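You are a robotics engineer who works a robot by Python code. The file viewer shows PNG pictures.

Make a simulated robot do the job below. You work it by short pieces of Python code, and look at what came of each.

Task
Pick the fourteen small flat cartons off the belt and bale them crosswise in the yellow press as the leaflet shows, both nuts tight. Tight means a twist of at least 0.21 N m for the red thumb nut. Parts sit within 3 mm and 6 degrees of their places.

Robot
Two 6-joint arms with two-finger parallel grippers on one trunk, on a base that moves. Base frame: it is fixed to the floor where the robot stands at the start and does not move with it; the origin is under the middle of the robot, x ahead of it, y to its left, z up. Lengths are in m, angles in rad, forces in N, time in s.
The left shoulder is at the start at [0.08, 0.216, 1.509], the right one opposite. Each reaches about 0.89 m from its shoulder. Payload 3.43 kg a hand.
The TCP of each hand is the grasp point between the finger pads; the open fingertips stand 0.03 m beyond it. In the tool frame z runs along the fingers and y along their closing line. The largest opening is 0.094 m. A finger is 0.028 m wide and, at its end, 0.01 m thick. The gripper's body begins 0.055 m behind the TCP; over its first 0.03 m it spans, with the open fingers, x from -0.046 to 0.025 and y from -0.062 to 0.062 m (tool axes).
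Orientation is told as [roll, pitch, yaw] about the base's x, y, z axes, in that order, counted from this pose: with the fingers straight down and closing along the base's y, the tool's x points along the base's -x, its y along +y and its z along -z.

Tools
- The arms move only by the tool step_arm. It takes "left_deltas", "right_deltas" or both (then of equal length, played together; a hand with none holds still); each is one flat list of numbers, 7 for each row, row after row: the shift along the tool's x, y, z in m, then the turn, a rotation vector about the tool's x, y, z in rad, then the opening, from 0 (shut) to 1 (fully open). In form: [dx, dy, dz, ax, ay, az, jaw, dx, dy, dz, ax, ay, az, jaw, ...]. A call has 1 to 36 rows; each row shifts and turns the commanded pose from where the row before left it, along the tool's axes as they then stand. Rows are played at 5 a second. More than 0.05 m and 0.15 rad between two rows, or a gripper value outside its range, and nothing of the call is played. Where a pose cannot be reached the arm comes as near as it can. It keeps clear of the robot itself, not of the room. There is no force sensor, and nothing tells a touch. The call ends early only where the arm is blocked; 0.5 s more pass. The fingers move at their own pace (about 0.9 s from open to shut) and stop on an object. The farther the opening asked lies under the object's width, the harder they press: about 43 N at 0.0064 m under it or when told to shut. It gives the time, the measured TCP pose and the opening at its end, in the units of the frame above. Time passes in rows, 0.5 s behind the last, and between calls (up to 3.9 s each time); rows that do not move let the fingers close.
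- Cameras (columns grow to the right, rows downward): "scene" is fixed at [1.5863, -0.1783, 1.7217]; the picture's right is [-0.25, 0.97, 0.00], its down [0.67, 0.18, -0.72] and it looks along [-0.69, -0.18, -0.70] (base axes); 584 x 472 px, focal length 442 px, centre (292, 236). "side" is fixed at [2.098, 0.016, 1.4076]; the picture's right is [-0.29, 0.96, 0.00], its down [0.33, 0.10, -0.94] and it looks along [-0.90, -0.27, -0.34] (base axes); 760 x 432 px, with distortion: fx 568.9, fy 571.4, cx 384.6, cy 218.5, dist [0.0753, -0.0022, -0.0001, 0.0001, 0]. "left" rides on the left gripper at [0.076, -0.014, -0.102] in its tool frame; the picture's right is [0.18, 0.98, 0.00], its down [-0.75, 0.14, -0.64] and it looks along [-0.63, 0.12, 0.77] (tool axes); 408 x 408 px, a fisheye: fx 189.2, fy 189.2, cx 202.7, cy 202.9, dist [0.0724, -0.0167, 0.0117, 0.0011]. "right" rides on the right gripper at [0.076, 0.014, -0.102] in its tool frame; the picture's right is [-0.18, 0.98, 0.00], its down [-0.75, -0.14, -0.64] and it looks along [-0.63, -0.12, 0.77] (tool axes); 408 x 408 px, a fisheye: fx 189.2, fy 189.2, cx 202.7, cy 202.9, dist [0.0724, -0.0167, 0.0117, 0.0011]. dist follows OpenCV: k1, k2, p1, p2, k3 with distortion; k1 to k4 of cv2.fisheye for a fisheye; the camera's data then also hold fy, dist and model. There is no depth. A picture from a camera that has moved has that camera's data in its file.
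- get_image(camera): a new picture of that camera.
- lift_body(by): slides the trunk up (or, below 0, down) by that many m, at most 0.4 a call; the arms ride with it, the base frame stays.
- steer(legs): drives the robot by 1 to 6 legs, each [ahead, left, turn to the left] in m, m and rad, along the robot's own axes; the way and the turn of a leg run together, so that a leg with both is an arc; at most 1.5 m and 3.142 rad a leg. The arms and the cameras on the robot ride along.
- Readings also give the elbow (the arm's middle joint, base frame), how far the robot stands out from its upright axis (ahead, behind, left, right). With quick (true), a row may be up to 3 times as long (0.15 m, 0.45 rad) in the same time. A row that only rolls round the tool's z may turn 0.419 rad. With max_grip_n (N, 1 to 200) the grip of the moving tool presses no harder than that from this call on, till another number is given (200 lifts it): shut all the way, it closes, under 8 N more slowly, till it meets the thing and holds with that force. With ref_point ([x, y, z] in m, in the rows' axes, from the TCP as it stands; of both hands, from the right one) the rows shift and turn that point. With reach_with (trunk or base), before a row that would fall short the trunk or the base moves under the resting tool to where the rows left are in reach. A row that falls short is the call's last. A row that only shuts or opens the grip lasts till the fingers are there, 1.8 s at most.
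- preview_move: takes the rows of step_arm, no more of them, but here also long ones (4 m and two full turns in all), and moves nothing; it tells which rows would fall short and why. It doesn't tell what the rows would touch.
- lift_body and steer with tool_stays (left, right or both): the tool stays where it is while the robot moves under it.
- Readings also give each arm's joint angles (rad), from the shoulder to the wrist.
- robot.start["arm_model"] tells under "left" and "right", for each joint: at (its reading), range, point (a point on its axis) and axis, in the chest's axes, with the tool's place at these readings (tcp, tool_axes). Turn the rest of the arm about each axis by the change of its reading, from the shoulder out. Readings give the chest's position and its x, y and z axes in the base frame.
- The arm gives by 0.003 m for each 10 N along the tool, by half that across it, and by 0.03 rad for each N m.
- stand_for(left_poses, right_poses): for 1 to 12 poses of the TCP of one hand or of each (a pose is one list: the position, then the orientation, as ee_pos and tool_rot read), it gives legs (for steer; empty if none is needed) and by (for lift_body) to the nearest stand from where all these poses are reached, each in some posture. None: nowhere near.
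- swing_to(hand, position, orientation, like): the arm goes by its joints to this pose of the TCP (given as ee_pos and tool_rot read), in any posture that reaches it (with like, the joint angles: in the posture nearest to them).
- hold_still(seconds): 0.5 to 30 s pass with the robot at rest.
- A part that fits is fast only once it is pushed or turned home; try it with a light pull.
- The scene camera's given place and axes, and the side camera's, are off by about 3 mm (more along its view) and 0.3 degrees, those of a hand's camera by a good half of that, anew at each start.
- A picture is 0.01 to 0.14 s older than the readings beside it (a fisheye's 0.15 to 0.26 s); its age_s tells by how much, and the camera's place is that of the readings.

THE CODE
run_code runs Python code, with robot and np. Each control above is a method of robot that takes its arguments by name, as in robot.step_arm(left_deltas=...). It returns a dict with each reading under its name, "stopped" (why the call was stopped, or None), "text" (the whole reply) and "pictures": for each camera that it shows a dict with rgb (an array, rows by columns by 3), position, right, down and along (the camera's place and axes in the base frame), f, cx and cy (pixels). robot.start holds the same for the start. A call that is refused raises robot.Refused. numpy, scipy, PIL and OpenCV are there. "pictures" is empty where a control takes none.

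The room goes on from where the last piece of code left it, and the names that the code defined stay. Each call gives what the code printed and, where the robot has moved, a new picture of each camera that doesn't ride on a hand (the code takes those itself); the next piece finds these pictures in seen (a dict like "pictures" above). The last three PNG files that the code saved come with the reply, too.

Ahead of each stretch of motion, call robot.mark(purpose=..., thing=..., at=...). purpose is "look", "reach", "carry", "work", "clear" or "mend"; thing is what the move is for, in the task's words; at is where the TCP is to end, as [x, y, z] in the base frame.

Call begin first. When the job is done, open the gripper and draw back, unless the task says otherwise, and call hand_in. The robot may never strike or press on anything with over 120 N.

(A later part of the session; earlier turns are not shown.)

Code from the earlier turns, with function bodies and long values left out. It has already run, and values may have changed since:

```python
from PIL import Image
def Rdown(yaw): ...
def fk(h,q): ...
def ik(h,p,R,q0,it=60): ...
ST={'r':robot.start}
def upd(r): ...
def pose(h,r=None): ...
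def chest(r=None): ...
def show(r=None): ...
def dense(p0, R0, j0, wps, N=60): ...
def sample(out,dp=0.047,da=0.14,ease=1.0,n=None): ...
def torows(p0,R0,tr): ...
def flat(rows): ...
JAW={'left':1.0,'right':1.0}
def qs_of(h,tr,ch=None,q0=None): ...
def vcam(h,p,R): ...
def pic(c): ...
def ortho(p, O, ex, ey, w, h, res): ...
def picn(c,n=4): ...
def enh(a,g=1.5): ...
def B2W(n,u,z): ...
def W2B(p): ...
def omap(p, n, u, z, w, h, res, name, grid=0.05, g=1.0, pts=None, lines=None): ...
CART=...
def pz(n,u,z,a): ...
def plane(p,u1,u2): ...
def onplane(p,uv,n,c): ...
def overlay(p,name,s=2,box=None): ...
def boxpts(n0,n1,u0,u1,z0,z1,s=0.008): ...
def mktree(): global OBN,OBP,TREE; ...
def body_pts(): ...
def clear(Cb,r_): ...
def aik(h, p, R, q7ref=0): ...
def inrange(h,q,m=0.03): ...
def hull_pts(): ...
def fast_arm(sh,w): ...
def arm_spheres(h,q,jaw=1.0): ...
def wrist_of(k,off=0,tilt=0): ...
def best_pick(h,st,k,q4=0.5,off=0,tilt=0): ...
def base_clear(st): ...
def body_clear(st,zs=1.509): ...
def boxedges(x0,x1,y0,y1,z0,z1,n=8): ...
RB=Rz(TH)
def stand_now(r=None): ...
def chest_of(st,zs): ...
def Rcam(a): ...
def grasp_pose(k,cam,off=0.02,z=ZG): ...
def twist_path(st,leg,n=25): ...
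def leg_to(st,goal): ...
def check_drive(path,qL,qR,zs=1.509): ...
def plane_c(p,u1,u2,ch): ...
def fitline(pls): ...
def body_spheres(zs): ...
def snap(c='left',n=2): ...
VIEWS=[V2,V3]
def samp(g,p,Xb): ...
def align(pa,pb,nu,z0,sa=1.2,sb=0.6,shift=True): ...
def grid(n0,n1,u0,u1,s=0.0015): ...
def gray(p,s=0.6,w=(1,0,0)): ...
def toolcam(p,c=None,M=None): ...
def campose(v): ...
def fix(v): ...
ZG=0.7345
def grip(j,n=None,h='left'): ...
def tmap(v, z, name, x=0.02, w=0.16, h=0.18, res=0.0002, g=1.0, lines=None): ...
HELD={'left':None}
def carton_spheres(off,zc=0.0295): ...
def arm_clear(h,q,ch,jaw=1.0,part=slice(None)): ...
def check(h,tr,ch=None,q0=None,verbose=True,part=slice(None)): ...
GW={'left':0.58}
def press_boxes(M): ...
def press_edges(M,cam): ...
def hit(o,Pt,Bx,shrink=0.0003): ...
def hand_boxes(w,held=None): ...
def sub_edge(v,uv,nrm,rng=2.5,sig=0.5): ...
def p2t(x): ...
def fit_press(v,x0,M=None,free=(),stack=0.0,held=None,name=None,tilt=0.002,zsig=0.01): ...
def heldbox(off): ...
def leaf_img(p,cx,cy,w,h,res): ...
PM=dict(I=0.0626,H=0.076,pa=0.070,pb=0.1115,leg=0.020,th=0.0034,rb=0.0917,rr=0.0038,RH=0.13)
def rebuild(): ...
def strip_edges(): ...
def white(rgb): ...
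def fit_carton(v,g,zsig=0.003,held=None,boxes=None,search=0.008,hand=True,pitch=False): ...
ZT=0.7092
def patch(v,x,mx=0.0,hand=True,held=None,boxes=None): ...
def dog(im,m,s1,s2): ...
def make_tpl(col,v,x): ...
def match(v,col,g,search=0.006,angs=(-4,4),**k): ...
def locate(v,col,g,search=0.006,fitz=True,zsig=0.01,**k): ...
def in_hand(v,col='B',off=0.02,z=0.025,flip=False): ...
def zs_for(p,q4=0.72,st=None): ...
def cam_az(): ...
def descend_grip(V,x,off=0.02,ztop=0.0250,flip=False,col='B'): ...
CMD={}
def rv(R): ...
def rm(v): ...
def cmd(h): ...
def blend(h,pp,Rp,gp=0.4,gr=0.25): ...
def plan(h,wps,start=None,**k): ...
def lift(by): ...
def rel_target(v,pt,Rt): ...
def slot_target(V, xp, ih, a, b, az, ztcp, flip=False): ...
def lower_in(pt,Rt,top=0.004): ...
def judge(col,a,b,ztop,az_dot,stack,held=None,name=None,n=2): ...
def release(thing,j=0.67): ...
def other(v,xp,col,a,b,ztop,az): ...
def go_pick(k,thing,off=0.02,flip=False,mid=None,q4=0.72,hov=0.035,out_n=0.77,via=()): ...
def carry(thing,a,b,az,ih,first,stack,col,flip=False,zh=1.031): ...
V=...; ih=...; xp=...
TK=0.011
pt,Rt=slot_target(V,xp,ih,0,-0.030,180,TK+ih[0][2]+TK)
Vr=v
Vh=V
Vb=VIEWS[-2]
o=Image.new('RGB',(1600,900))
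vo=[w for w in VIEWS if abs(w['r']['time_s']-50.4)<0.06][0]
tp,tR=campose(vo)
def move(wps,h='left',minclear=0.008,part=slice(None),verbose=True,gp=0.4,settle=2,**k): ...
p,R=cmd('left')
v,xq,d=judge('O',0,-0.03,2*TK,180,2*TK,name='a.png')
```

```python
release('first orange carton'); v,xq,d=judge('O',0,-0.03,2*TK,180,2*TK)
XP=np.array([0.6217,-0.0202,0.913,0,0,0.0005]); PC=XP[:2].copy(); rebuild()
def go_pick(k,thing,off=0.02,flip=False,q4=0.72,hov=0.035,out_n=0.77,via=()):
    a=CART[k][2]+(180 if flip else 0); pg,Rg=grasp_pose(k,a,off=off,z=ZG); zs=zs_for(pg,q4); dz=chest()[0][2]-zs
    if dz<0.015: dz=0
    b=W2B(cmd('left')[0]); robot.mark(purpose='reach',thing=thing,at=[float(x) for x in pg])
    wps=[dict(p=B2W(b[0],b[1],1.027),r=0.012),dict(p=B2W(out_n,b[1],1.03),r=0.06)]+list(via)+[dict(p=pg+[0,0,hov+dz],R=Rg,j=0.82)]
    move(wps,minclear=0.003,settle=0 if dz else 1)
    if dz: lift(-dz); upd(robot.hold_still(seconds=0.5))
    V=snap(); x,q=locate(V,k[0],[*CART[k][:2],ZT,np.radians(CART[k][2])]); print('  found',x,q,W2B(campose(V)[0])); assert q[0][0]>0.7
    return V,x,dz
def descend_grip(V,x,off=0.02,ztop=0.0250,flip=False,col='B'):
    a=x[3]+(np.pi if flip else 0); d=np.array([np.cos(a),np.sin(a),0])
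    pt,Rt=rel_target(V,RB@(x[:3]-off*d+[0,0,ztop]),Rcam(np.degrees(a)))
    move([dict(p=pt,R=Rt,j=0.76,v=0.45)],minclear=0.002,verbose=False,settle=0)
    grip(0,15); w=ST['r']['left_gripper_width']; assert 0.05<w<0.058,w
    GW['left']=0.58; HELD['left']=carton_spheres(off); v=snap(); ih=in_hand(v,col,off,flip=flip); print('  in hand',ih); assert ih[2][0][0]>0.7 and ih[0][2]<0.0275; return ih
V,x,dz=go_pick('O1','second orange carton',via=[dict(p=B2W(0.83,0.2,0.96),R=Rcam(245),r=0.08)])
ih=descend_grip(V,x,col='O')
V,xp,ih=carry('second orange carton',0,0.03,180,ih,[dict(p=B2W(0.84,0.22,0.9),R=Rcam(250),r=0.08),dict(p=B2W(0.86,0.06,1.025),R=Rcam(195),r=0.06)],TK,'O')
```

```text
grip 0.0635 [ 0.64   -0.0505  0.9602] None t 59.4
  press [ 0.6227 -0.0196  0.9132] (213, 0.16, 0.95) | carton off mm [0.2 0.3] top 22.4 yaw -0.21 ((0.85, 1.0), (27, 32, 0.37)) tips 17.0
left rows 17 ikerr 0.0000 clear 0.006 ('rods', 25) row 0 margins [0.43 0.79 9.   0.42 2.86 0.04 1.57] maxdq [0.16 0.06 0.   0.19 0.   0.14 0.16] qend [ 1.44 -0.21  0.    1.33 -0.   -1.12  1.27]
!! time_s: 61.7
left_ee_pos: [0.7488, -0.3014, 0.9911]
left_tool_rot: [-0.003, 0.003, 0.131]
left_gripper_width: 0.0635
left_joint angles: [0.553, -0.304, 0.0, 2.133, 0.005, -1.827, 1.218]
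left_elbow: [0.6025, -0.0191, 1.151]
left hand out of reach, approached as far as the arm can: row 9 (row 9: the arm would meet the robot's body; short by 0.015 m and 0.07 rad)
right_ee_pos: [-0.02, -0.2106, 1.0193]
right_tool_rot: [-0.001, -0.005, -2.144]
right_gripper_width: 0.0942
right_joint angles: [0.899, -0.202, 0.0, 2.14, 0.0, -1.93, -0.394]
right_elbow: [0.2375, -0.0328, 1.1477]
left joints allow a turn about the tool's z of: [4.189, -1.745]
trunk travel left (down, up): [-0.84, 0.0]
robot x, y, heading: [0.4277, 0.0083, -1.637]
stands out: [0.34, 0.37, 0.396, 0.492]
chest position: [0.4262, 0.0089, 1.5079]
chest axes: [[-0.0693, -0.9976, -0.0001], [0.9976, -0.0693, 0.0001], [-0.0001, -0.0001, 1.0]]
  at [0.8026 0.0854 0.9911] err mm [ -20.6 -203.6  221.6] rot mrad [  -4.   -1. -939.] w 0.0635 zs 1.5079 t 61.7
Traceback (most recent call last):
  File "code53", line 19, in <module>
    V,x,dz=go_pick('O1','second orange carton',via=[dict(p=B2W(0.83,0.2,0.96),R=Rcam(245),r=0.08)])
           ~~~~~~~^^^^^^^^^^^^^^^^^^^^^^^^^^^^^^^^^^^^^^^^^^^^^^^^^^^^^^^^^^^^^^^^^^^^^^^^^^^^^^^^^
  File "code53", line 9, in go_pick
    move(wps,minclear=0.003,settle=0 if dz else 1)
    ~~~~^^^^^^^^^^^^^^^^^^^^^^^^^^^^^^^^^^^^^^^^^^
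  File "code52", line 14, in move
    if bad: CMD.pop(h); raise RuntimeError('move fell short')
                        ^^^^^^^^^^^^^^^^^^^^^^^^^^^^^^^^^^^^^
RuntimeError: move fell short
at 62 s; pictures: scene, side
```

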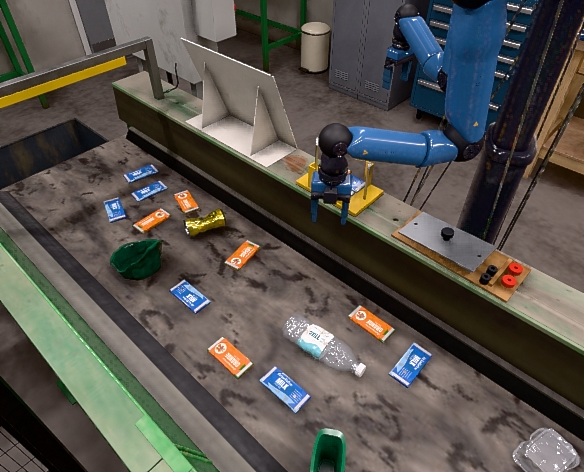

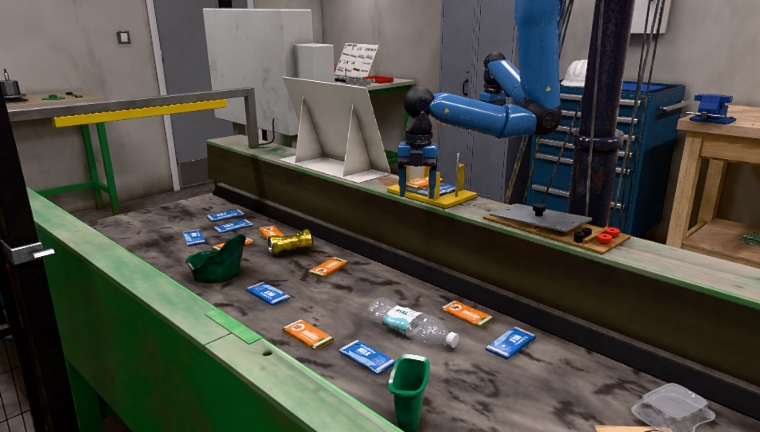

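```python
def preview(wps,h='left',**k):
    tr=plan(h,wps,**k); Q,E,cl=check(h,tr); rows=torows(*cmd(h),tr); t=robot.preview_move(**{h+'_deltas':flat(rows[:36])})['text']; print(' ',t); return Q
def move(wps,h='left',minclear=0.008,part=slice(None),verbose=True,gp=0.4,settle=2,**k):
    pk={a:k.pop(a) for a in('dp','da','ease','n') if a in k}
    tr=plan(h,wps,**pk); Q,E,cl=check(h,tr,verbose=verbose,part=part)
    assert E.max()<0.001,'ik'; assert min(c[0] for c in cl)>minclear,('clearance',min(cl))
    rows=torows(*cmd(h),tr+[tr[-1]]*settle); bad=False
    for i in range(0,len(rows),36):
        t=robot.preview_move(**{h+'_deltas':flat(rows[i:i+36])})['text']; assert t.startswith('every row'),t
        r=upd(robot.step_arm(**{h+'_deltas':flat(rows[i:i+36])},**k))
        if r['stopped'] or 'short' in r['text']: print('!!',r['text']); bad=True; break
    JAW[h]=tr[-1][2]; p,R=pose(h); blend(h,tr[-1][0],tr[-1][1],gp)
    print('  at',W2B(p),'err mm',(W2B(p-tr[-1][0])*1e3).round(1),'rot mrad',(W2B(rv(R@tr[-1][1].T))*1e3).round(0),'w',r[h+'_gripper_width'],'zs',r['chest position'][2],'t',r['time_s'])
    if bad: CMD.pop(h); raise RuntimeError('move fell short')
    return r
JAW['left']=0.67
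pg,Rg=grasp_pose('O1',269.3,off=0.02,z=ZG)
for via in[(0.88,0.16,0.9),(0.9,0.18,0.88)]:
    Q=preview([dict(p=B2W(*via),R=Rcam(240),r=0.1),dict(p=pg+[0,0,0.035],R=Rg,j=0.82,r=0),dict(p=pg)]); print(Q[:,:2].T.round(2))
```

```text
left rows 9 ikerr 0.0000 clear 0.043 ('tray', 18) row 8 margins [0.43 0.85 9.   0.48 2.86 0.22 1.71] maxdq [0.13 0.05 0.   0.17 0.   0.12 0.03] qend [ 1.44 -0.14  0.    1.13 -0.   -0.99  1.27]
  left hand would fall short: row 1, 2, 3, 4, 5, 6, 7, 8, 9 (row 1: the arm would meet the robot's body; short by 0.019 m and 0.052 rad; another posture of the arm reaches the last pose; with reach_with the robot looks for a place from which the rows are in reach)
[[ 0.62  0.75  0.86  0.97  1.08  1.21  1.34  1.44  1.44]
 [-0.3  -0.27 -0.24 -0.24 -0.24 -0.24 -0.23 -0.19 -0.14]]
left rows 9 ikerr 0.0000 clear 0.043 ('tray', 18) row 8 margins [0.43 0.85 9.   0.49 2.86 0.23 1.73] maxdq [0.13 0.05 0.   0.15 0.   0.12 0.03] qend [ 1.44 -0.14  0.    1.13 -0.   -0.99  1.27]
  left hand would fall short: row 1, 2, 3, 4, 5, 6, 7, 8, 9 (row 1: the arm would meet the robot's body; short by 0.02 m and 0.052 rad; another posture of the arm reaches the last pose; with reach_with the robot looks for a place from which the rows are in reach)
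[[ 0.63  0.76  0.88  0.99  1.1   1.21  1.34  1.44  1.44]
 [-0.3  -0.27 -0.23 -0.2  -0.19 -0.21 -0.22 -0.19 -0.14]]
at 62 s; pictures: scene, side
```

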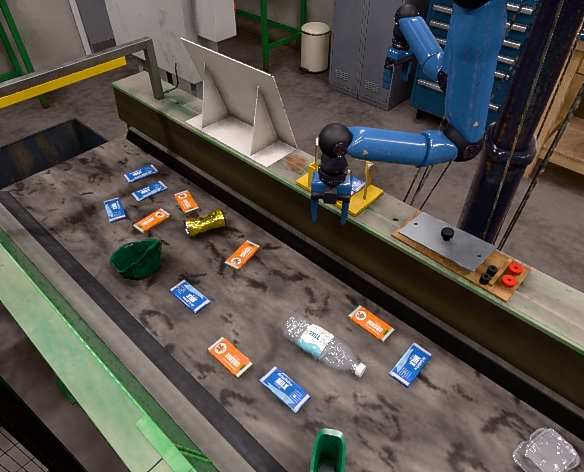

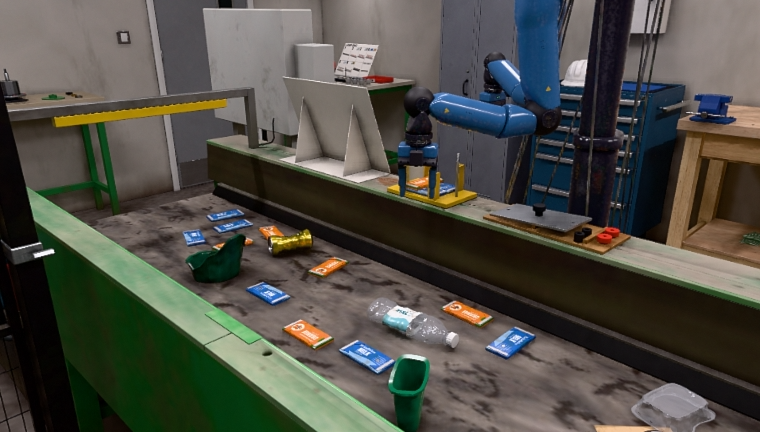

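```python
print(robot.preview_move(left_deltas=[0,0,0,0,0,0,0.67])['text'])
for vias in[[(0.88,0.07,0.95,225),(0.9,0.22,0.84,255)],[(0.9,0.08,0.93,225),(0.88,0.25,0.81,260)]]:
    Q=preview([dict(p=B2W(*v[:3]),R=Rcam(v[3]),r=0.08) for v in vias]+[dict(p=pg+[0,0,0.025],R=Rg,j=0.82,r=0),dict(p=pg)]); print(Q[:,:2].T.round(2))
```

```text
every row is in reach
left rows 10 ikerr 0.0000 clear 0.036 ('junk', 32) row 6 margins [0.43 0.9  9.   0.51 2.86 0.2  1.68] maxdq [0.12 0.09 0.   0.15 0.   0.11 0.04] qend [ 1.44 -0.14  0.    1.13 -0.   -0.99  1.27]
  every row is in reach
[[ 0.58  0.64  0.75  0.87  0.99  1.11  1.22  1.33  1.44  1.44]
 [-0.25 -0.17 -0.14 -0.15 -0.15 -0.15 -0.16 -0.18 -0.19 -0.14]]
left rows 10 ikerr 0.0000 clear 0.037 ('junk', 32) row 6 margins [0.43 0.89 9.   0.51 2.86 0.21 1.7 ] maxdq [0.13 0.09 0.   0.16 0.   0.1  0.03] qend [ 1.44 -0.14  0.    1.13 -0.   -0.99  1.27]
  every row is in reach
[[ 0.59  0.66  0.74  0.85  0.97  1.09  1.22  1.33  1.44  1.44]
 [-0.26 -0.17 -0.12 -0.13 -0.15 -0.16 -0.16 -0.17 -0.19 -0.14]]
at 62 s; pictures: scene, side
```

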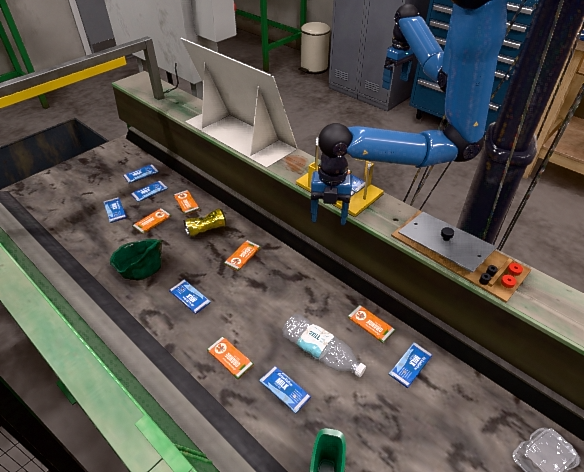

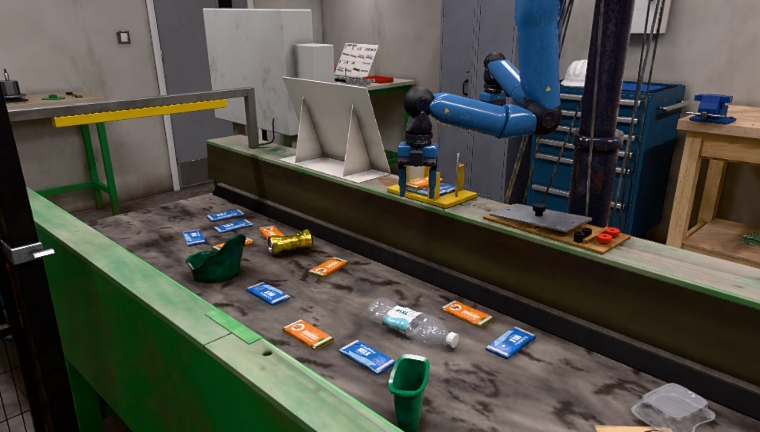

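```python
def find(k):
    V=snap(); x,q=locate(V,k[0],[*CART[k][:2],ZT,np.radians(CART[k][2])]); print('  found',x,q,W2B(campose(V)[0])); assert q[0][0]>0.7; return V,x
robot.mark(purpose='reach',thing='second orange carton',at=[float(x) for x in pg])
move([dict(p=B2W(0.89,0.07,0.95),R=Rcam(225),r=0.08),dict(p=B2W(0.885,0.23,0.84),R=Rcam(255),r=0.08),dict(p=pg+[0,0,0.025],R=Rg,j=0.82)])
V,x=find('O1'); ih=descend_grip(V,x,col='O')
V,xp,ih=carry('second orange carton',0,0.03,180,ih,[dict(p=pg+B2W(0.012,-0.004,0.035),r=0.02),dict(p=B2W(0.89,0.2,0.85),R=Rcam(250),r=0.08),dict(p=B2W(0.90,0.03,1.02),R=Rcam(195),r=0.06)],TK,'O')
```

```text
left rows 10 ikerr 0.0000 clear 0.044 ('junk', 32) row 7 margins [0.43 0.9  9.   0.5  2.86 0.2  1.71] maxdq [0.12 0.09 0.   0.14 0.   0.1  0.03] qend [ 1.44 -0.19  0.    1.28 -0.   -1.09  1.27]
  at [0.8238 0.2899 0.7603] err mm [0.6 0.9 0.8] rot mrad [-3.  0. -5.] w 0.0777 zs 1.5079 t 64.2
  found [ 0.8213  0.2722  0.7101 -1.5856] ((0.87, 1.0), (32, 32, 0.35)) [0.8239 0.2909 0.7609]
  at [0.8207 0.2907 0.735 ] err mm [-0.5  0.1  1. ] rot mrad [ 5. -5. -5.] w 0.0714 zs 1.5079 t 65.2
  grip 0.0542 [0.8202 0.2909 0.7352] None t 67.1
  in hand (array([ 0.0195, -0.0003,  0.0255]), 0.14, ((0.88, 0.98), (32, 32, 0.36)))
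left rows 17 ikerr 0.0001 clear 0.006 ('posts', 41) row 15 margins [0.44 0.79 9.   0.27 2.86 0.03 1.62] maxdq [0.19 0.08 0.   0.14 0.   0.12 0.19] qend [-0.24 -0.36  0.    2.3   0.   -1.94  1.39]
  at [0.6425 0.0106 1.0313] err mm [1.3 0.8 0.3] rot mrad [ 5. -0. -3.] w 0.0543 zs 1.5079 t 71.0
  (array([ 0.0196, -0.0003,  0.0255]), 0.03, ((0.88, 0.98), (31, 32, 0.27))) 
  press [ 0.6208 -0.021   0.9128 -0.      0.0019  0.0031] (245, 0.15, 0.9) [0.6431 0.0118 1.0311]
at 71 s; pictures: scene, side, a.png
```

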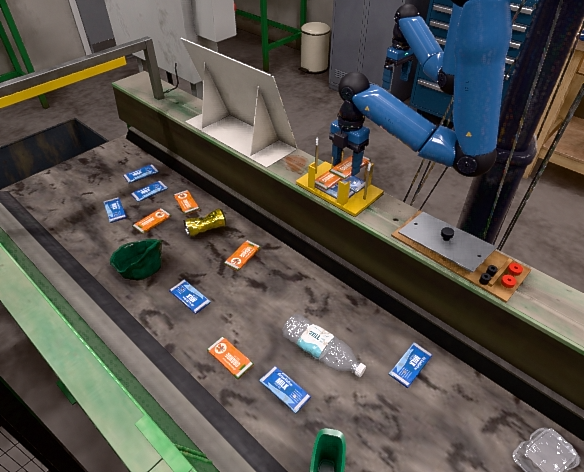

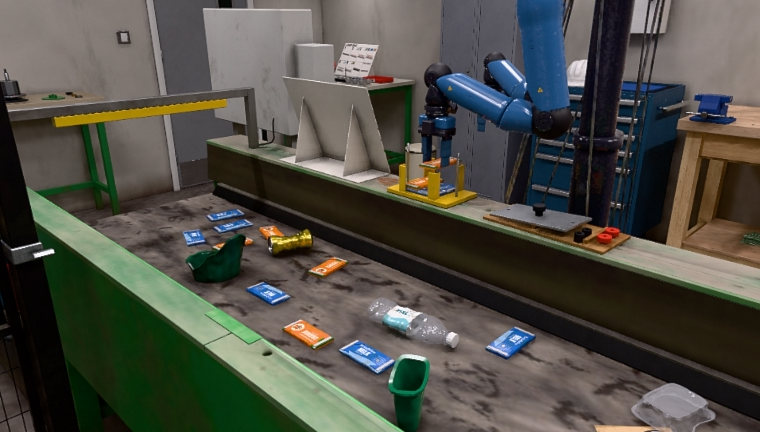

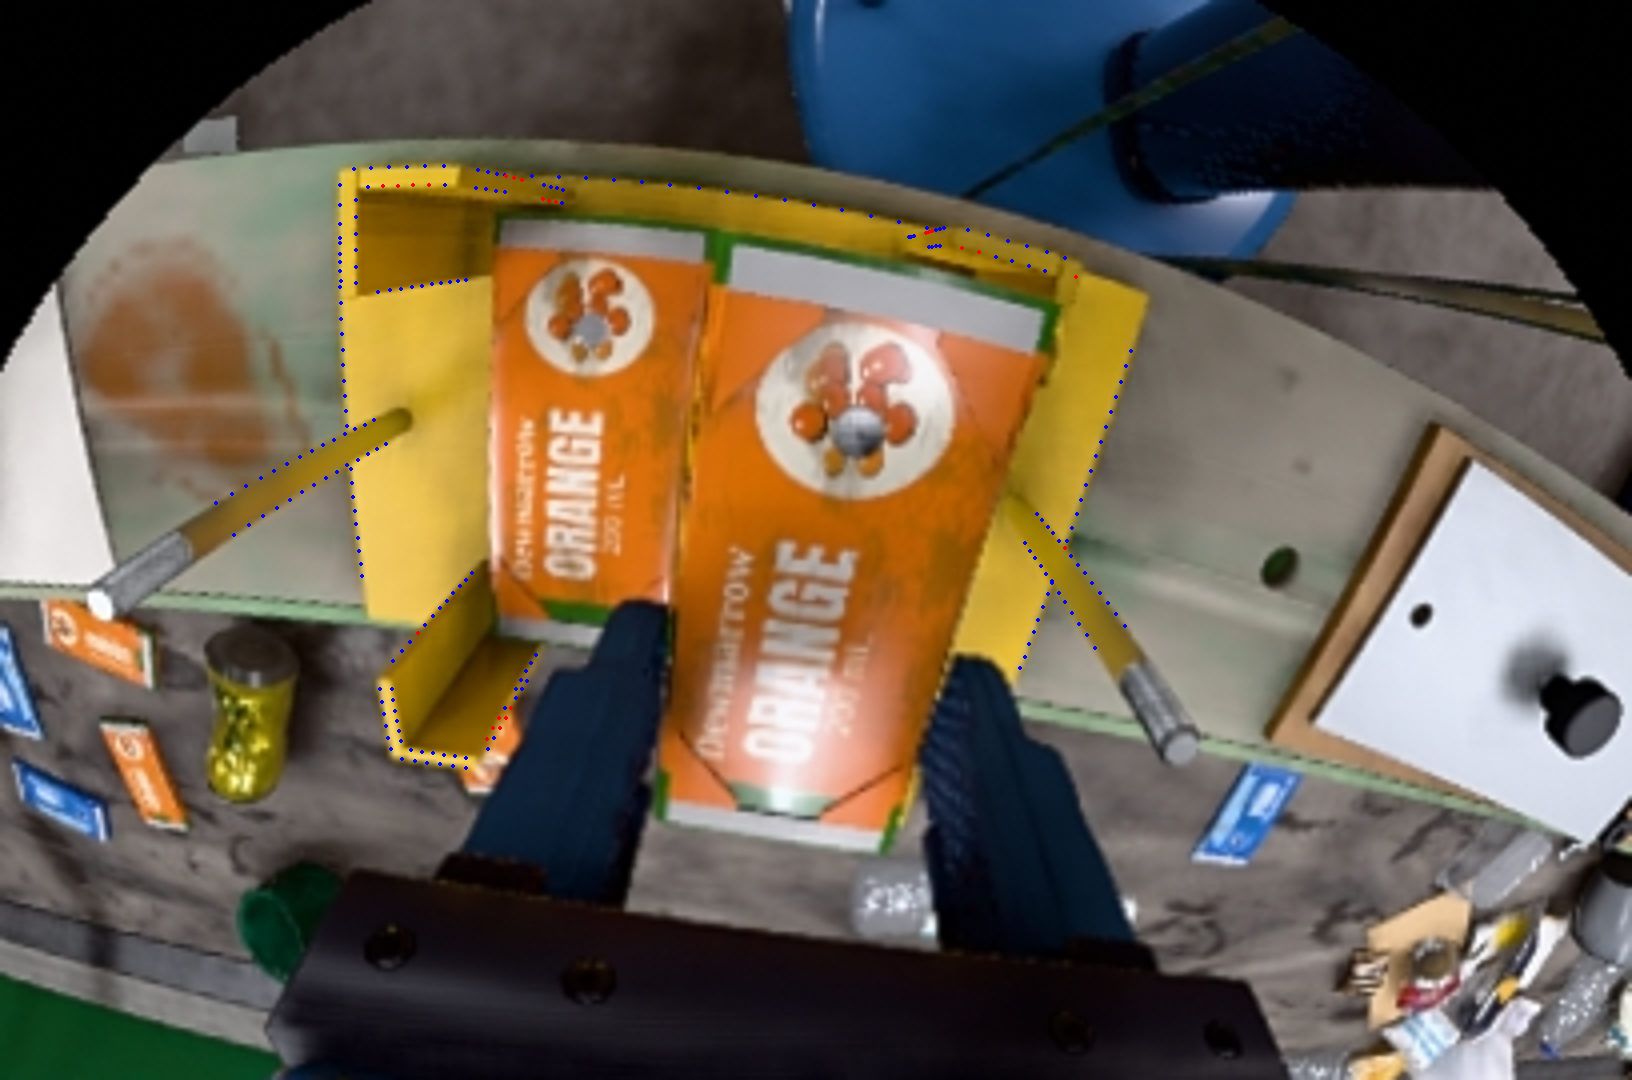

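```python
LOG=[]
def place(thing,col,V,xp,ih,a,b,az,layer,second,flip=False):
    azd=az+(180 if flip else 0); top=layer*TK
    ztcp=top+0.0016+0.03 if second else top+ih[0][2]-0.0002
    pt,Rt=slot_target(V,xp,ih,a,b,az,ztcp); print('  delta',W2B(pt-cmd('left')[0])); lower_in(pt,Rt)
    zt=ztcp-ih[0][2]+0.0005; v,xq,d=judge(col,a,b,zt,azd,top,name='a.png',held=heldbox(ih[0][0])); e=d[:2]-[a,b]
    if np.linalg.norm(e)>0.0014:
        assert np.linalg.norm(e)<0.004
        p,R=cmd('left'); dl=-B2W(e[0],e[1],0)*0.85
        move([dict(p=p+dl,v=0.05)] if second else [dict(p=p+dl/2+[0,0,.0015],r=0,v=0.05),dict(p=p+dl,v=0.05)],minclear=-0.01,verbose=False,ease=0,gp=0.1)
        v,xq,d=judge(col,a,b,zt,azd,top,name='a.png',held=heldbox(ih[0][0])); e=d[:2]-[a,b]; assert np.linalg.norm(e)<0.0018
    release(thing); v,xq,d=judge(col,a,b,top,azd,top,name='a.png',held=heldbox(ih[0][0])); LOG.append((thing,((d[:2]-[a,b])*1e3).round(1),round(d[2]*1e3,1)))
    if second: other(v,xq,col,-a,-b,top,90 if col=='B' else 180)
    return v,xq
v,xq=place('second orange carton','O',V,xp,ih,0,0.03,180,2,True)
```

```text
delta [-0.0028 -0.0025 -0.0647]
  at [0.6391 0.0069 0.9659] err mm [ 0.1 -0.7 -0.5] rot mrad [4. 1. 4.] w 0.0543 zs 1.5079 t 72.5
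  press [ 0.623  -0.0195  0.9132] (219, 0.16, 0.93) | carton off mm [-1.1 -2.6] top 27.5 yaw 0.45 ((0.87, 0.98), (30, 32, 0.32)) tips 23.5
  at [0.6403 0.0101 0.9658] err mm [ 0.4  0.4 -0.5] rot mrad [1. 1. 3.] w 0.0543 zs 1.5079 t 73.4
  press [ 0.6225 -0.02    0.9142] (210, 0.17, 0.95) | carton off mm [-0.3 -0.6] top 27.5 yaw 0.47 ((0.87, 0.98), (30, 32, 0.31)) tips 23.5
  grip 0.0632 [0.6404 0.0101 0.9658] None t 74.4
  press [ 0.6222 -0.0202  0.9143] (216, 0.16, 0.95) | carton off mm [-0.1 -0.4] top 22.1 yaw 0.23 ((0.86, 1.0), (29, 32, 0.31)) tips 23.4
  neighbour off mm [1.3 1.5] top 22.0 yaw 0.41 ((0.87, 0.72), (9, 31, 0.25))
at 74 s; pictures: scene, side, a.png
```

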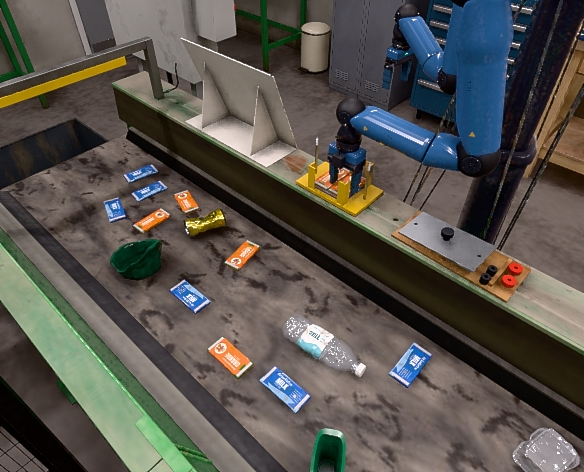

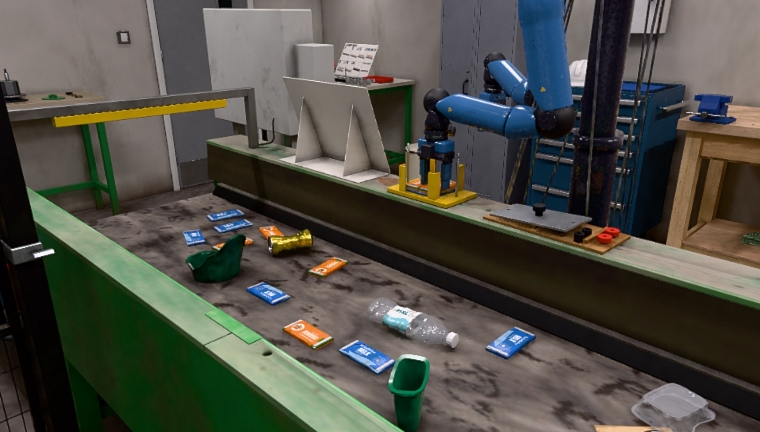

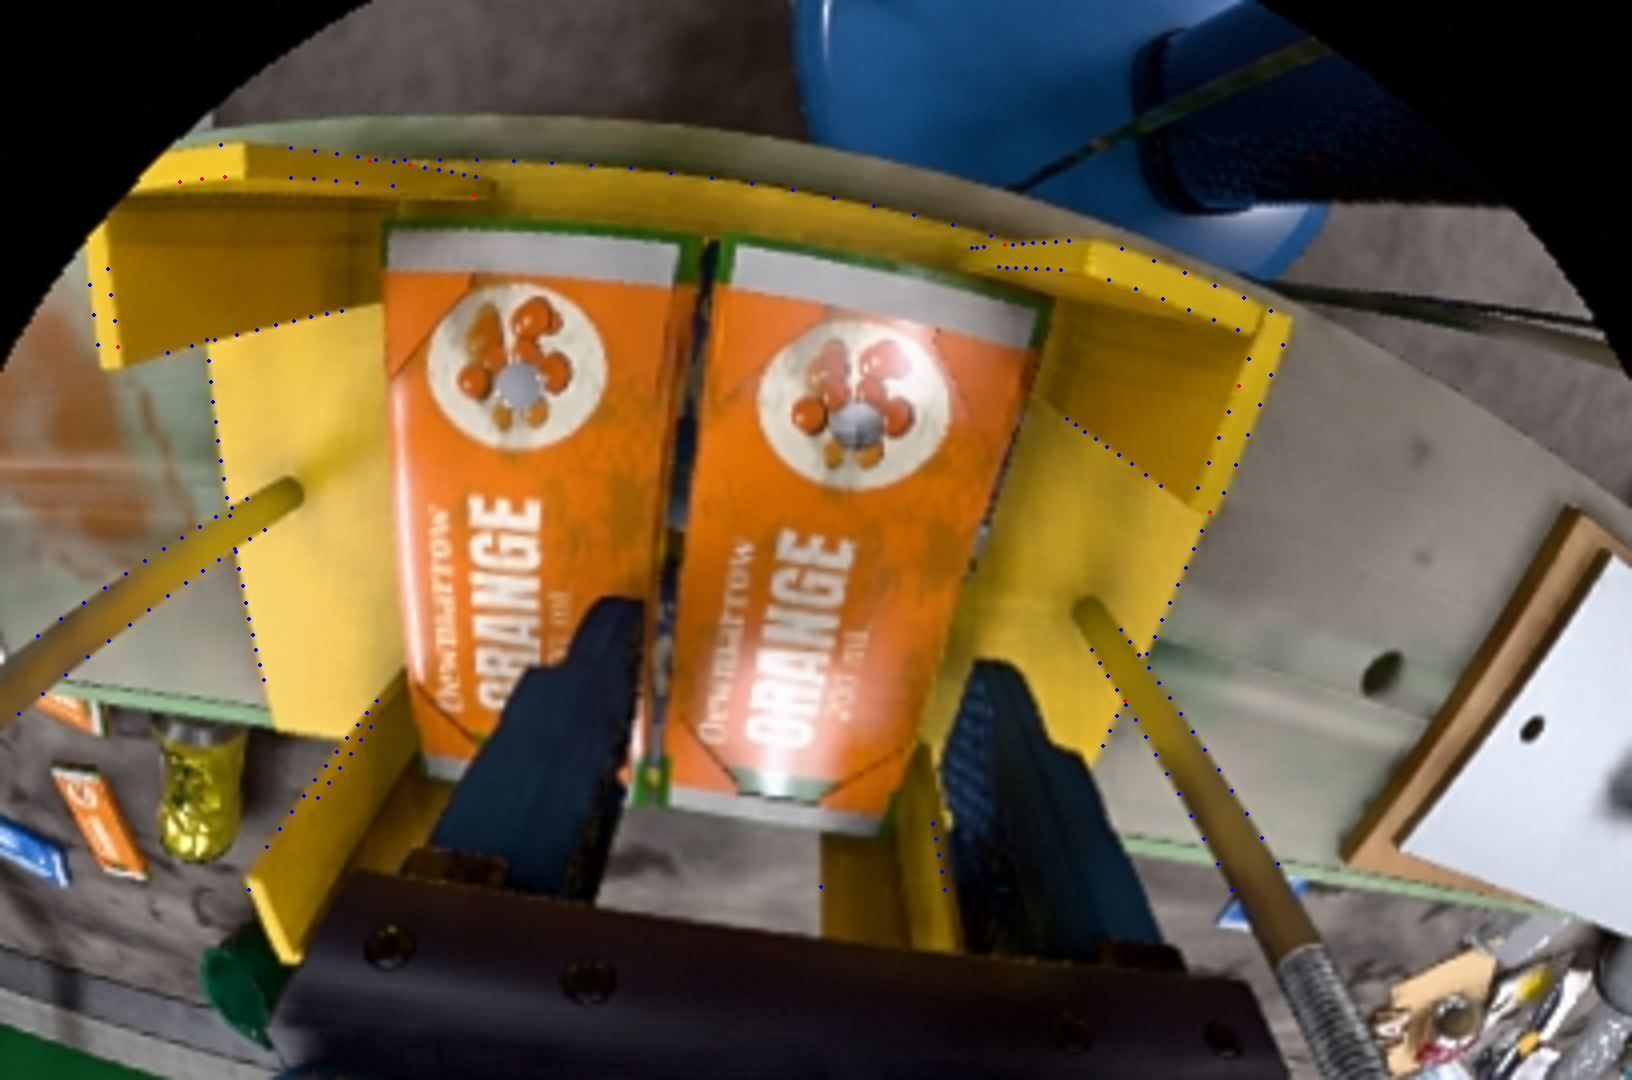

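```python
for vv in VIEWS[-4:]:
    x,q=fit_press(vv,XP,held=heldbox(.0196),stack=0.022); print(vv['r']['time_s'],x[:3],W2B(campose(vv)[0])-x[:3])
    xc,qc=locate(vv,'O',[x[0],x[1]-.03,x[2]+.022,np.pi],fitz=False,held=heldbox(.0196) if vv['r']['left_gripper_width']<.06 else None,boxes=press_boxes(PM)[1:]+x[:3]); print('   ',((xc[:3]-x[:3])*1e3).round(1),np.degrees(xc[3]).round(2),qc)
```

```text
71.0 [ 0.6208 -0.021   0.9128] [0.0223 0.0328 0.1183]
    [  0.4 -29.4  22. ] 180.29 ((0.91, 0.84), None)
72.5 [ 0.623  -0.0195  0.9132] [0.0183 0.0277 0.0535]
    [  0.4 -29.4  22. ] 180.0 ((0.88, 0.74), None)
73.4 [ 0.6225 -0.02    0.9142] [0.0191 0.0297 0.0535]
    [  1.1 -27.3  22. ] 180.0 ((0.89, 0.74), None)
74.4 [ 0.6222 -0.0202  0.9143] [0.0194 0.0299 0.0534]
    [  1.3 -28.5  22. ] 180.38 ((0.87, 0.72), None)
at 74 s; pictures: none, as the robot has not moved
```

```python
p,R=cmd('left'); robot.mark(purpose='mend',thing='first orange carton',at=[float(x) for x in p+B2W(-.0013,-.0016,-.0003)])
move([dict(p=p+B2W(-.0013,-.0016,-.0003),v=0.05)],minclear=-0.01,verbose=False,ease=0,gp=0.1)
v,xq,d=judge('O',0,0.03,2*TK,180,2*TK); other(v,xq,'O',0,-0.03,2*TK,180)
```

```text
at [0.6377 0.008  0.9654] err mm [-1.  -0.2 -0.6] rot mrad [1. 1. 2.] w 0.0632 zs 1.5079 t 75.1
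  press [ 0.6212 -0.0198  0.9129] (217, 0.17, 0.92) | carton off mm [-0.2 -0.5] top 22.2 yaw 0.2 ((0.85, 1.0), (31, 31, 0.33)) tips 23.4
  neighbour off mm [-0.1  0.1] top 22.0 yaw 0.41 ((0.87, 0.72), (9, 31, 0.25))
at 75 s; pictures: scene, side
```

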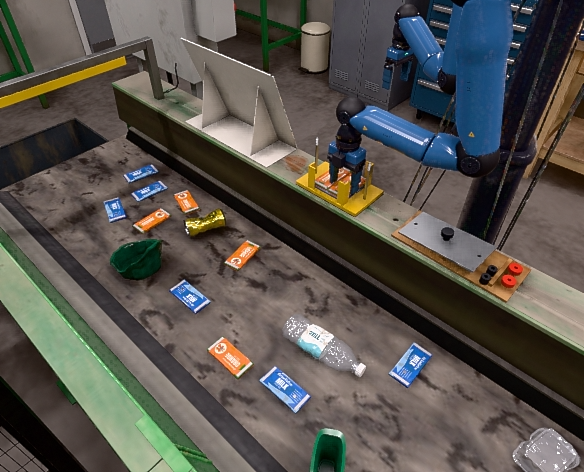

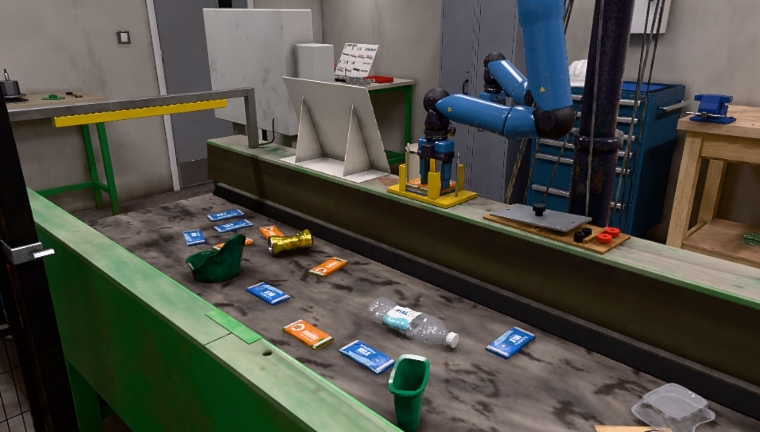

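```python
WABS=[0.6]
def slot_target(V,xp,ih,a,b,az,ztcp,flip=False):
    ang=np.radians(az)+0.5*xp[5]-np.radians(ih[1]); Rt=Rcam(np.degrees(ang)); o=Rt@[ih[0][0],ih[0][1],0]
    pr,Rr=rel_target(V,RB@(xp[:3]+[a,b,ztcp])-o,Rt); pa=RB@(XP[:3]+[a,b,ztcp])-o; print('  rel-abs mm',(W2B(pr-pa)*1e3).round(1))
    w=WABS[0] if np.linalg.norm(pr-pa)<0.005 else 0
    return pr*(1-w)+pa*w,rm(0.5*rv(Rt@Rr.T))@Rr
def place(thing,col,V,xp,ih,a,b,az,layer,second,flip=False):
    azd=az+(180 if flip else 0); top=layer*TK
    ztcp=top+0.0033+0.03 if second else top+ih[0][2]+0.0002
    pt,Rt=slot_target(V,xp,ih,a,b,az,ztcp); print('  delta',W2B(pt-cmd('left')[0])); lower_in(pt,Rt)
    zt=ztcp-ih[0][2]+0.0003; v,xq,d=judge(col,a,b,zt,azd,top,name='a.png',held=heldbox(ih[0][0])); e=d[:2]-[a,b]; tips=W2B(campose(v)[0])[2]-.03-xq[2]
    if np.linalg.norm(e)>0.0014 or (second and tips<top+0.0019):
        assert np.linalg.norm(e)<0.004
        p,R=cmd('left'); dl=-B2W(e[0],e[1],0)*0.9; up=max(0,top+0.003-tips) if second else 0
        move([dict(p=p+[0,0,up+1e-4],r=0,v=0.05),dict(p=p+dl+[0,0,up],v=0.05)] if second else [dict(p=p+dl/2+[0,0,.0015],r=0,v=0.05),dict(p=p+dl,v=0.05)],minclear=-0.01,verbose=False,ease=0,gp=0.1)
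        v,xq,d=judge(col,a,b,zt,azd,top,name='a.png',held=heldbox(ih[0][0])); e=d[:2]-[a,b]; assert np.linalg.norm(e)<0.0018
    release(thing); v,xq,d=judge(col,a,b,top,azd,top,name='a.png',held=heldbox(ih[0][0])); LOG.append((thing,((d[:2]-[a,b])*1e3).round(1),round(d[2]*1e3,1)))
    if second: other(v,xq,col,-a,-b,top,90 if col=='B' else 180)
    return v,xq
V,x,dz=go_pick('B1','third blue carton',flip=True,out_n=0.80,via=[dict(p=B2W(0.93,0.12,0.96),r=0.1),dict(p=B2W(0.93,0.33,0.87),r=0.08)],hov=0.03)
ih=descend_grip(V,x,flip=True,ztop=0.0252); print(dz)
```

```text
left rows 18 ikerr 0.0001 clear 0.009 ('posts', 35) row 2 margins [0.1  0.77 9.   0.28 2.86 0.05 1.6 ] maxdq [0.19 0.06 0.   0.17 0.   0.13 0.19] qend [ 1.77  0.1   0.    0.99 -0.   -1.08 -0.61]
  at [0.8751 0.4171 0.7638] err mm [ 0.1 -0.  -0.7] rot mrad [ 4. -2.  0.] w 0.0771 zs 1.5077 t 79.8
  found [0.8554 0.4184 0.71   0.0137] ((0.8, 1.0), (32, 32, 0.33)) [0.8765 0.4176 0.7643]
  at [0.8742 0.4158 0.7358] err mm [ 0.3 -2.4  0.7] rot mrad [ 4. -2. -5.] w 0.0713 zs 1.5077 t 80.8
  grip 0.0544 [0.8743 0.4156 0.7354] None t 82.7
  in hand (array([ 0.0198, -0.0001,  0.0259]), -0.09, ((0.76, 0.98), (32, 30, 0.22)))
0
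at 83 s; pictures: scene, side
```

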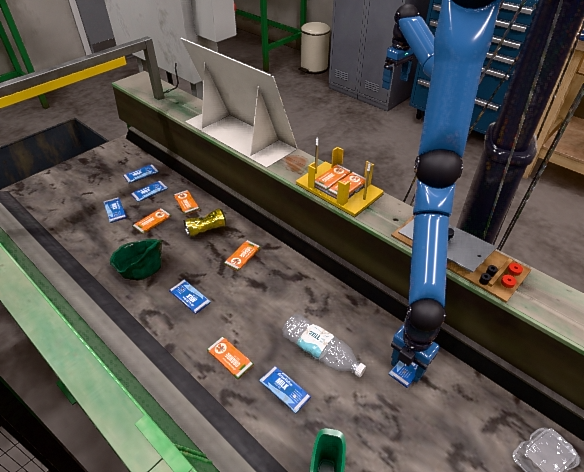

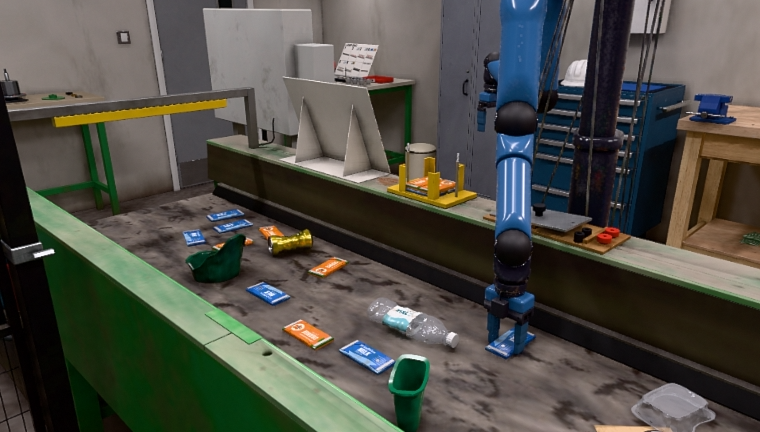

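```python
p,_=cmd('left')
V,xp,ih=carry('third blue carton',0.03,0,270,ih,[dict(p=p+B2W(0.012,-0.004,0.06),r=0.03),dict(p=B2W(0.92,0.27,0.90),R=Rcam(205),r=0.1),dict(p=B2W(0.90,0.04,1.02),R=Rcam(250),r=0.08)],2*TK,'B',flip=True)
v,xq=place('third blue carton','B',V,xp,ih,0.03,0,270,3,False,flip=True)
```

```text
left rows 17 ikerr 0.0001 clear 0.008 ('posts', 60) row 16 margins [0.11 0.83 9.   0.29 2.86 0.03 0.08] maxdq [0.18 0.08 0.   0.25 0.   0.17 0.27] qend [-0.2  -0.32  0.    2.27 -0.   -1.95  2.93]
  at [0.6525 0.0014 1.03  ] err mm [ 0.8  1.8 -1. ] rot mrad [-2.  0. -3.] w 0.0544 zs 1.5074 t 86.7
  (array([ 0.02  , -0.0001,  0.0253]), -0.24, ((0.79, 0.98), (32, 28, 0.33))) 
  press [ 0.6215 -0.0201  0.9129 -0.0001  0.0001 -0.0018] (152, 0.19, 0.91) [0.6531 0.0007 1.0318]
  rel-abs mm [-1.3 -0.4 -1.2]
  delta [-0.001  -0.0007 -0.0596]
  at [ 0.6505 -0.0007  0.9708] err mm [-0.5 -0.4 -0.2] rot mrad [-4.  1.  5.] w 0.0544 zs 1.5074 t 88.0
  press [ 0.6213 -0.0198  0.9121] (168, 0.26, 0.9) | carton off mm [-0.1 -0.6] top 33.2 yaw 0.19 ((0.79, 0.98), (32, 30, 0.27)) tips 29.0
  grip 0.0633 [ 0.6506 -0.0009  0.9707] None t 88.8
  press [ 0.6213 -0.0195  0.9121] (170, 0.28, 0.92) | carton off mm [ 0.  -1.1] top 33.1 yaw 0.22 ((0.8, 1.0), (32, 30, 0.29)) tips 28.9
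at 89 s; pictures: scene, side, a.png
```

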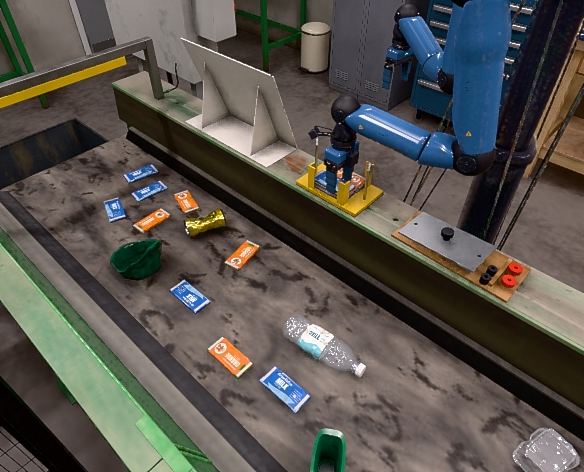

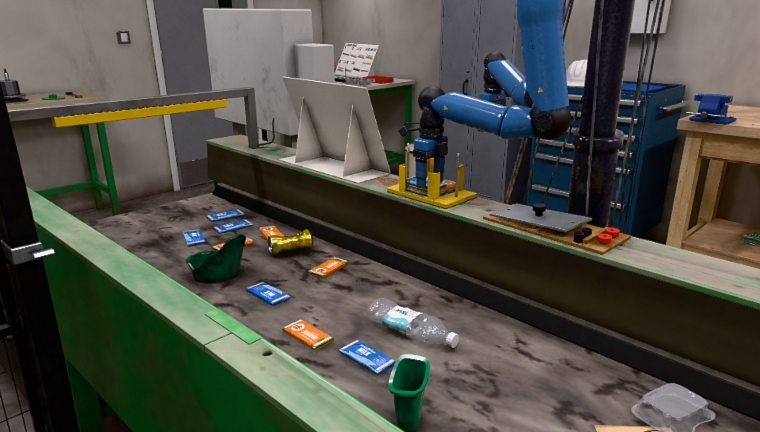

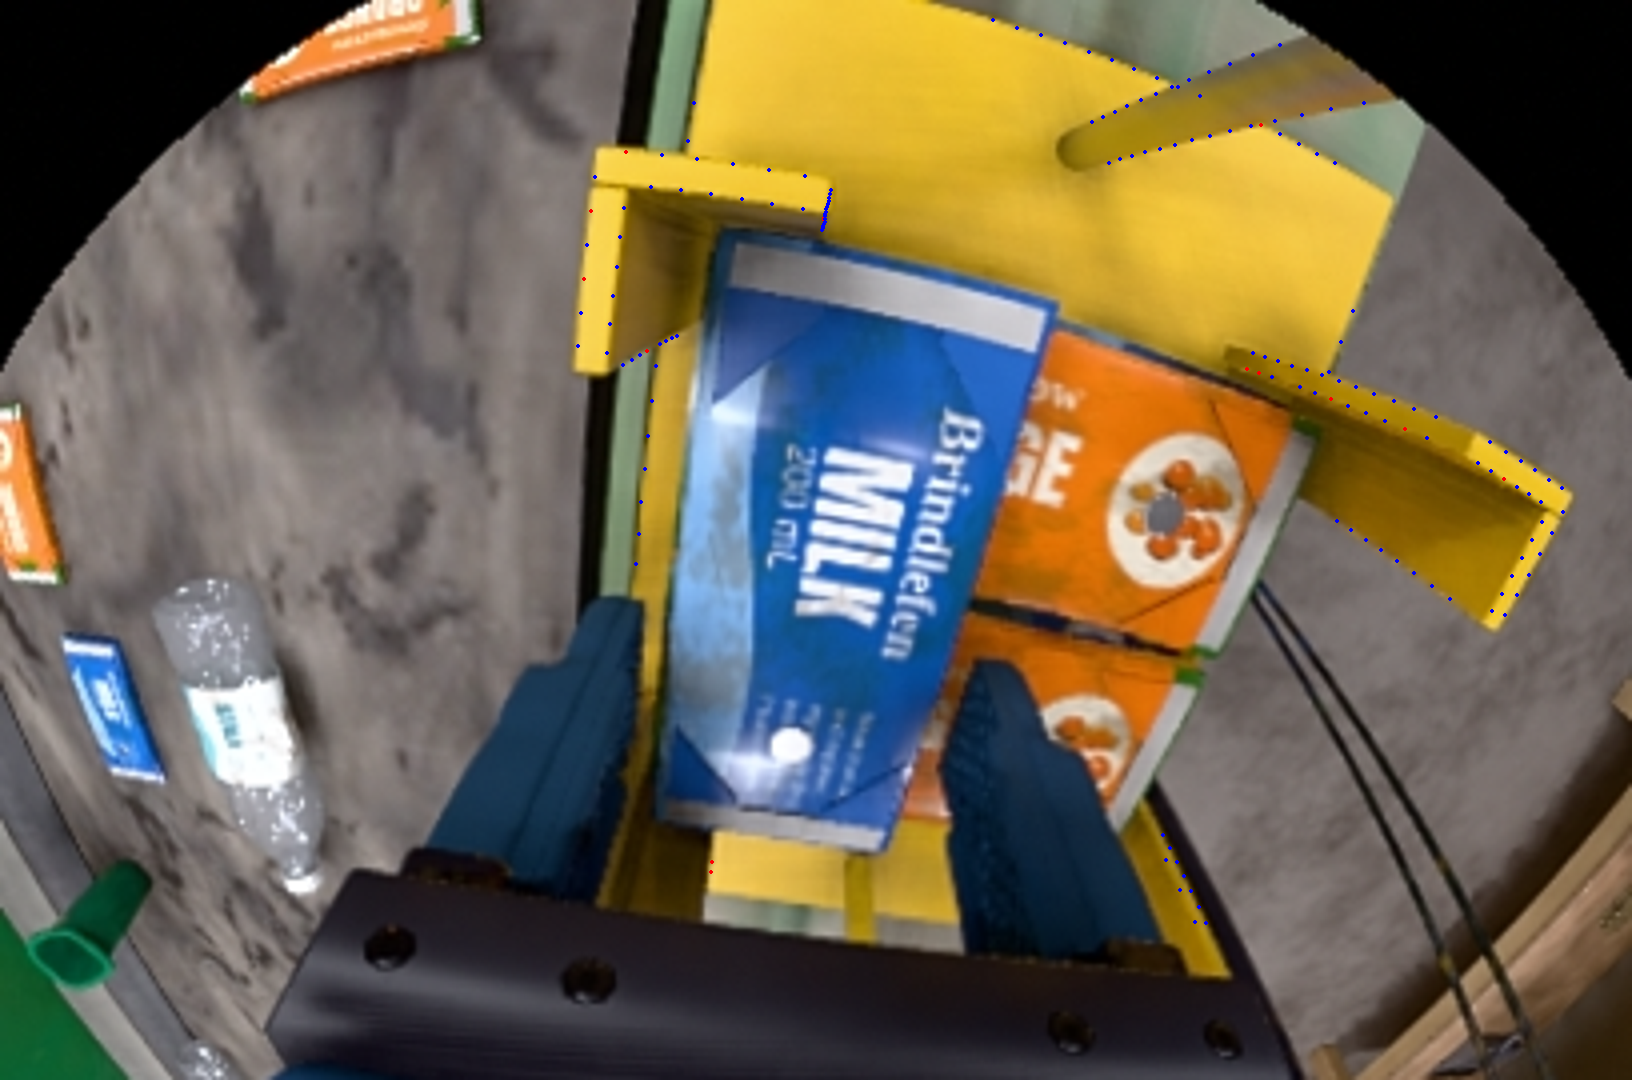

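```python
V,x,dz=go_pick('B2','fourth blue carton',out_n=0.75,via=[dict(p=B2W(0.95,0.09,1.0),R=Rcam(175),r=0.1)])
ih=descend_grip(V,x,ztop=0.0257)
robot.mark(purpose='carry',thing='fourth blue carton',at=[float(t) for t in B2W(PC[0]-0.03,PC[1]-0.02,0.98)]); lift(dz)
V,xp,ih=carry('fourth blue carton',-0.03,0,90,ih,[dict(p=B2W(0.90,0.02,1.025),R=Rcam(90),r=0.1)],2*TK,'B')
v,xq=place('fourth blue carton','B',V,xp,ih,-0.03,0,90,3,True)
```

```text
left rows 27 ikerr 0.0000 clear 0.010 ('posts', 32) row 0 margins [0.75 0.81 9.   0.31 2.86 0.05 0.07] maxdq [0.18 0.06 0.   0.12 0.   0.12 0.26] qend [ 1.12  0.51  0.    0.93 -0.   -1.44 -1.54]
  at [1.1222 0.2056 0.9266] err mm [ 1.4 -1.4  1.6] rot mrad [ 1.  3. -4.] w 0.0775 zs 1.5074 t 95.1
  lift -0.155 -> 1.3517 tcp [1.1209 0.2063 0.771 ] None t 97.5
  found [1.1206 0.2283 0.7105 1.569 ] ((0.84, 1.0), (30, 32, 0.28)) [1.1233 0.2067 0.771 ]
  at [1.1191 0.2086 0.7352] err mm [ 0.6  0.5 -0.6] rot mrad [-3.  2. -3.] w 0.0715 zs 1.3517 t 99.0
  grip 0.0544 [1.1191 0.2089 0.7358] None t 101.2
  in hand (array([ 0.0196, -0.0003,  0.0264]), -0.18, ((0.88, 0.98), (31, 32, 0.3)))
  lift 0.155 -> 1.5084 tcp [1.1187 0.2088 0.8891] None t 103.7
left rows 15 ikerr 0.0001 clear 0.007 ('posts', 59) row 12 margins [0.77 0.93 9.   0.37 2.86 0.03 1.49] maxdq [0.17 0.12 0.   0.25 0.   0.13 0.17] qend [-0.46 -0.22  0.    2.19 -0.   -1.97  0.04]
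  at [ 0.5909 -0.0402  1.0314] err mm [-0.8 -0.4  0.4] rot mrad [ 0.  0. -3.] w 0.0544 zs 1.5084 t 107.2
  (array([ 0.0198, -0.0003,  0.0257]), -0.15, ((0.89, 0.98), (30, 31, 0.26))) 
  press [ 0.6212 -0.0202  0.9128  0.0002  0.0003 -0.0022] (145, 0.2, 0.93) [ 0.5934 -0.0382  1.0321]
  rel-abs mm [-2.5 -1.8 -1.1]
  delta [-0.0004 -0.0007 -0.0523]
  at [ 0.5912 -0.0398  0.9789] err mm [0.2 0.9 0.1] rot mrad [ 2.  5. -4.] w 0.0544 zs 1.5084 t 108.5
  press [ 0.6226 -0.0205  0.913 ] (186, 0.19, 0.95) | carton off mm [0.9 0.2] top 40.4 yaw -0.14 ((0.88, 0.98), (27, 30, 0.32)) tips 36.4
  grip 0.0635 [ 0.5912 -0.0398  0.9786] None t 109.1
  press [ 0.6225 -0.0198  0.9134] (183, 0.18, 0.96) | carton off mm [0.7 0.2] top 32.9 yaw 0.29 ((0.88, 1.0), (28, 30, 0.32)) tips 36.0
  neighbour off mm [-0.  -1.4] top 33.0 yaw 0.7 ((0.81, 0.66), (7, 31, 0.33))
at 109 s; pictures: scene, side, a.png
```

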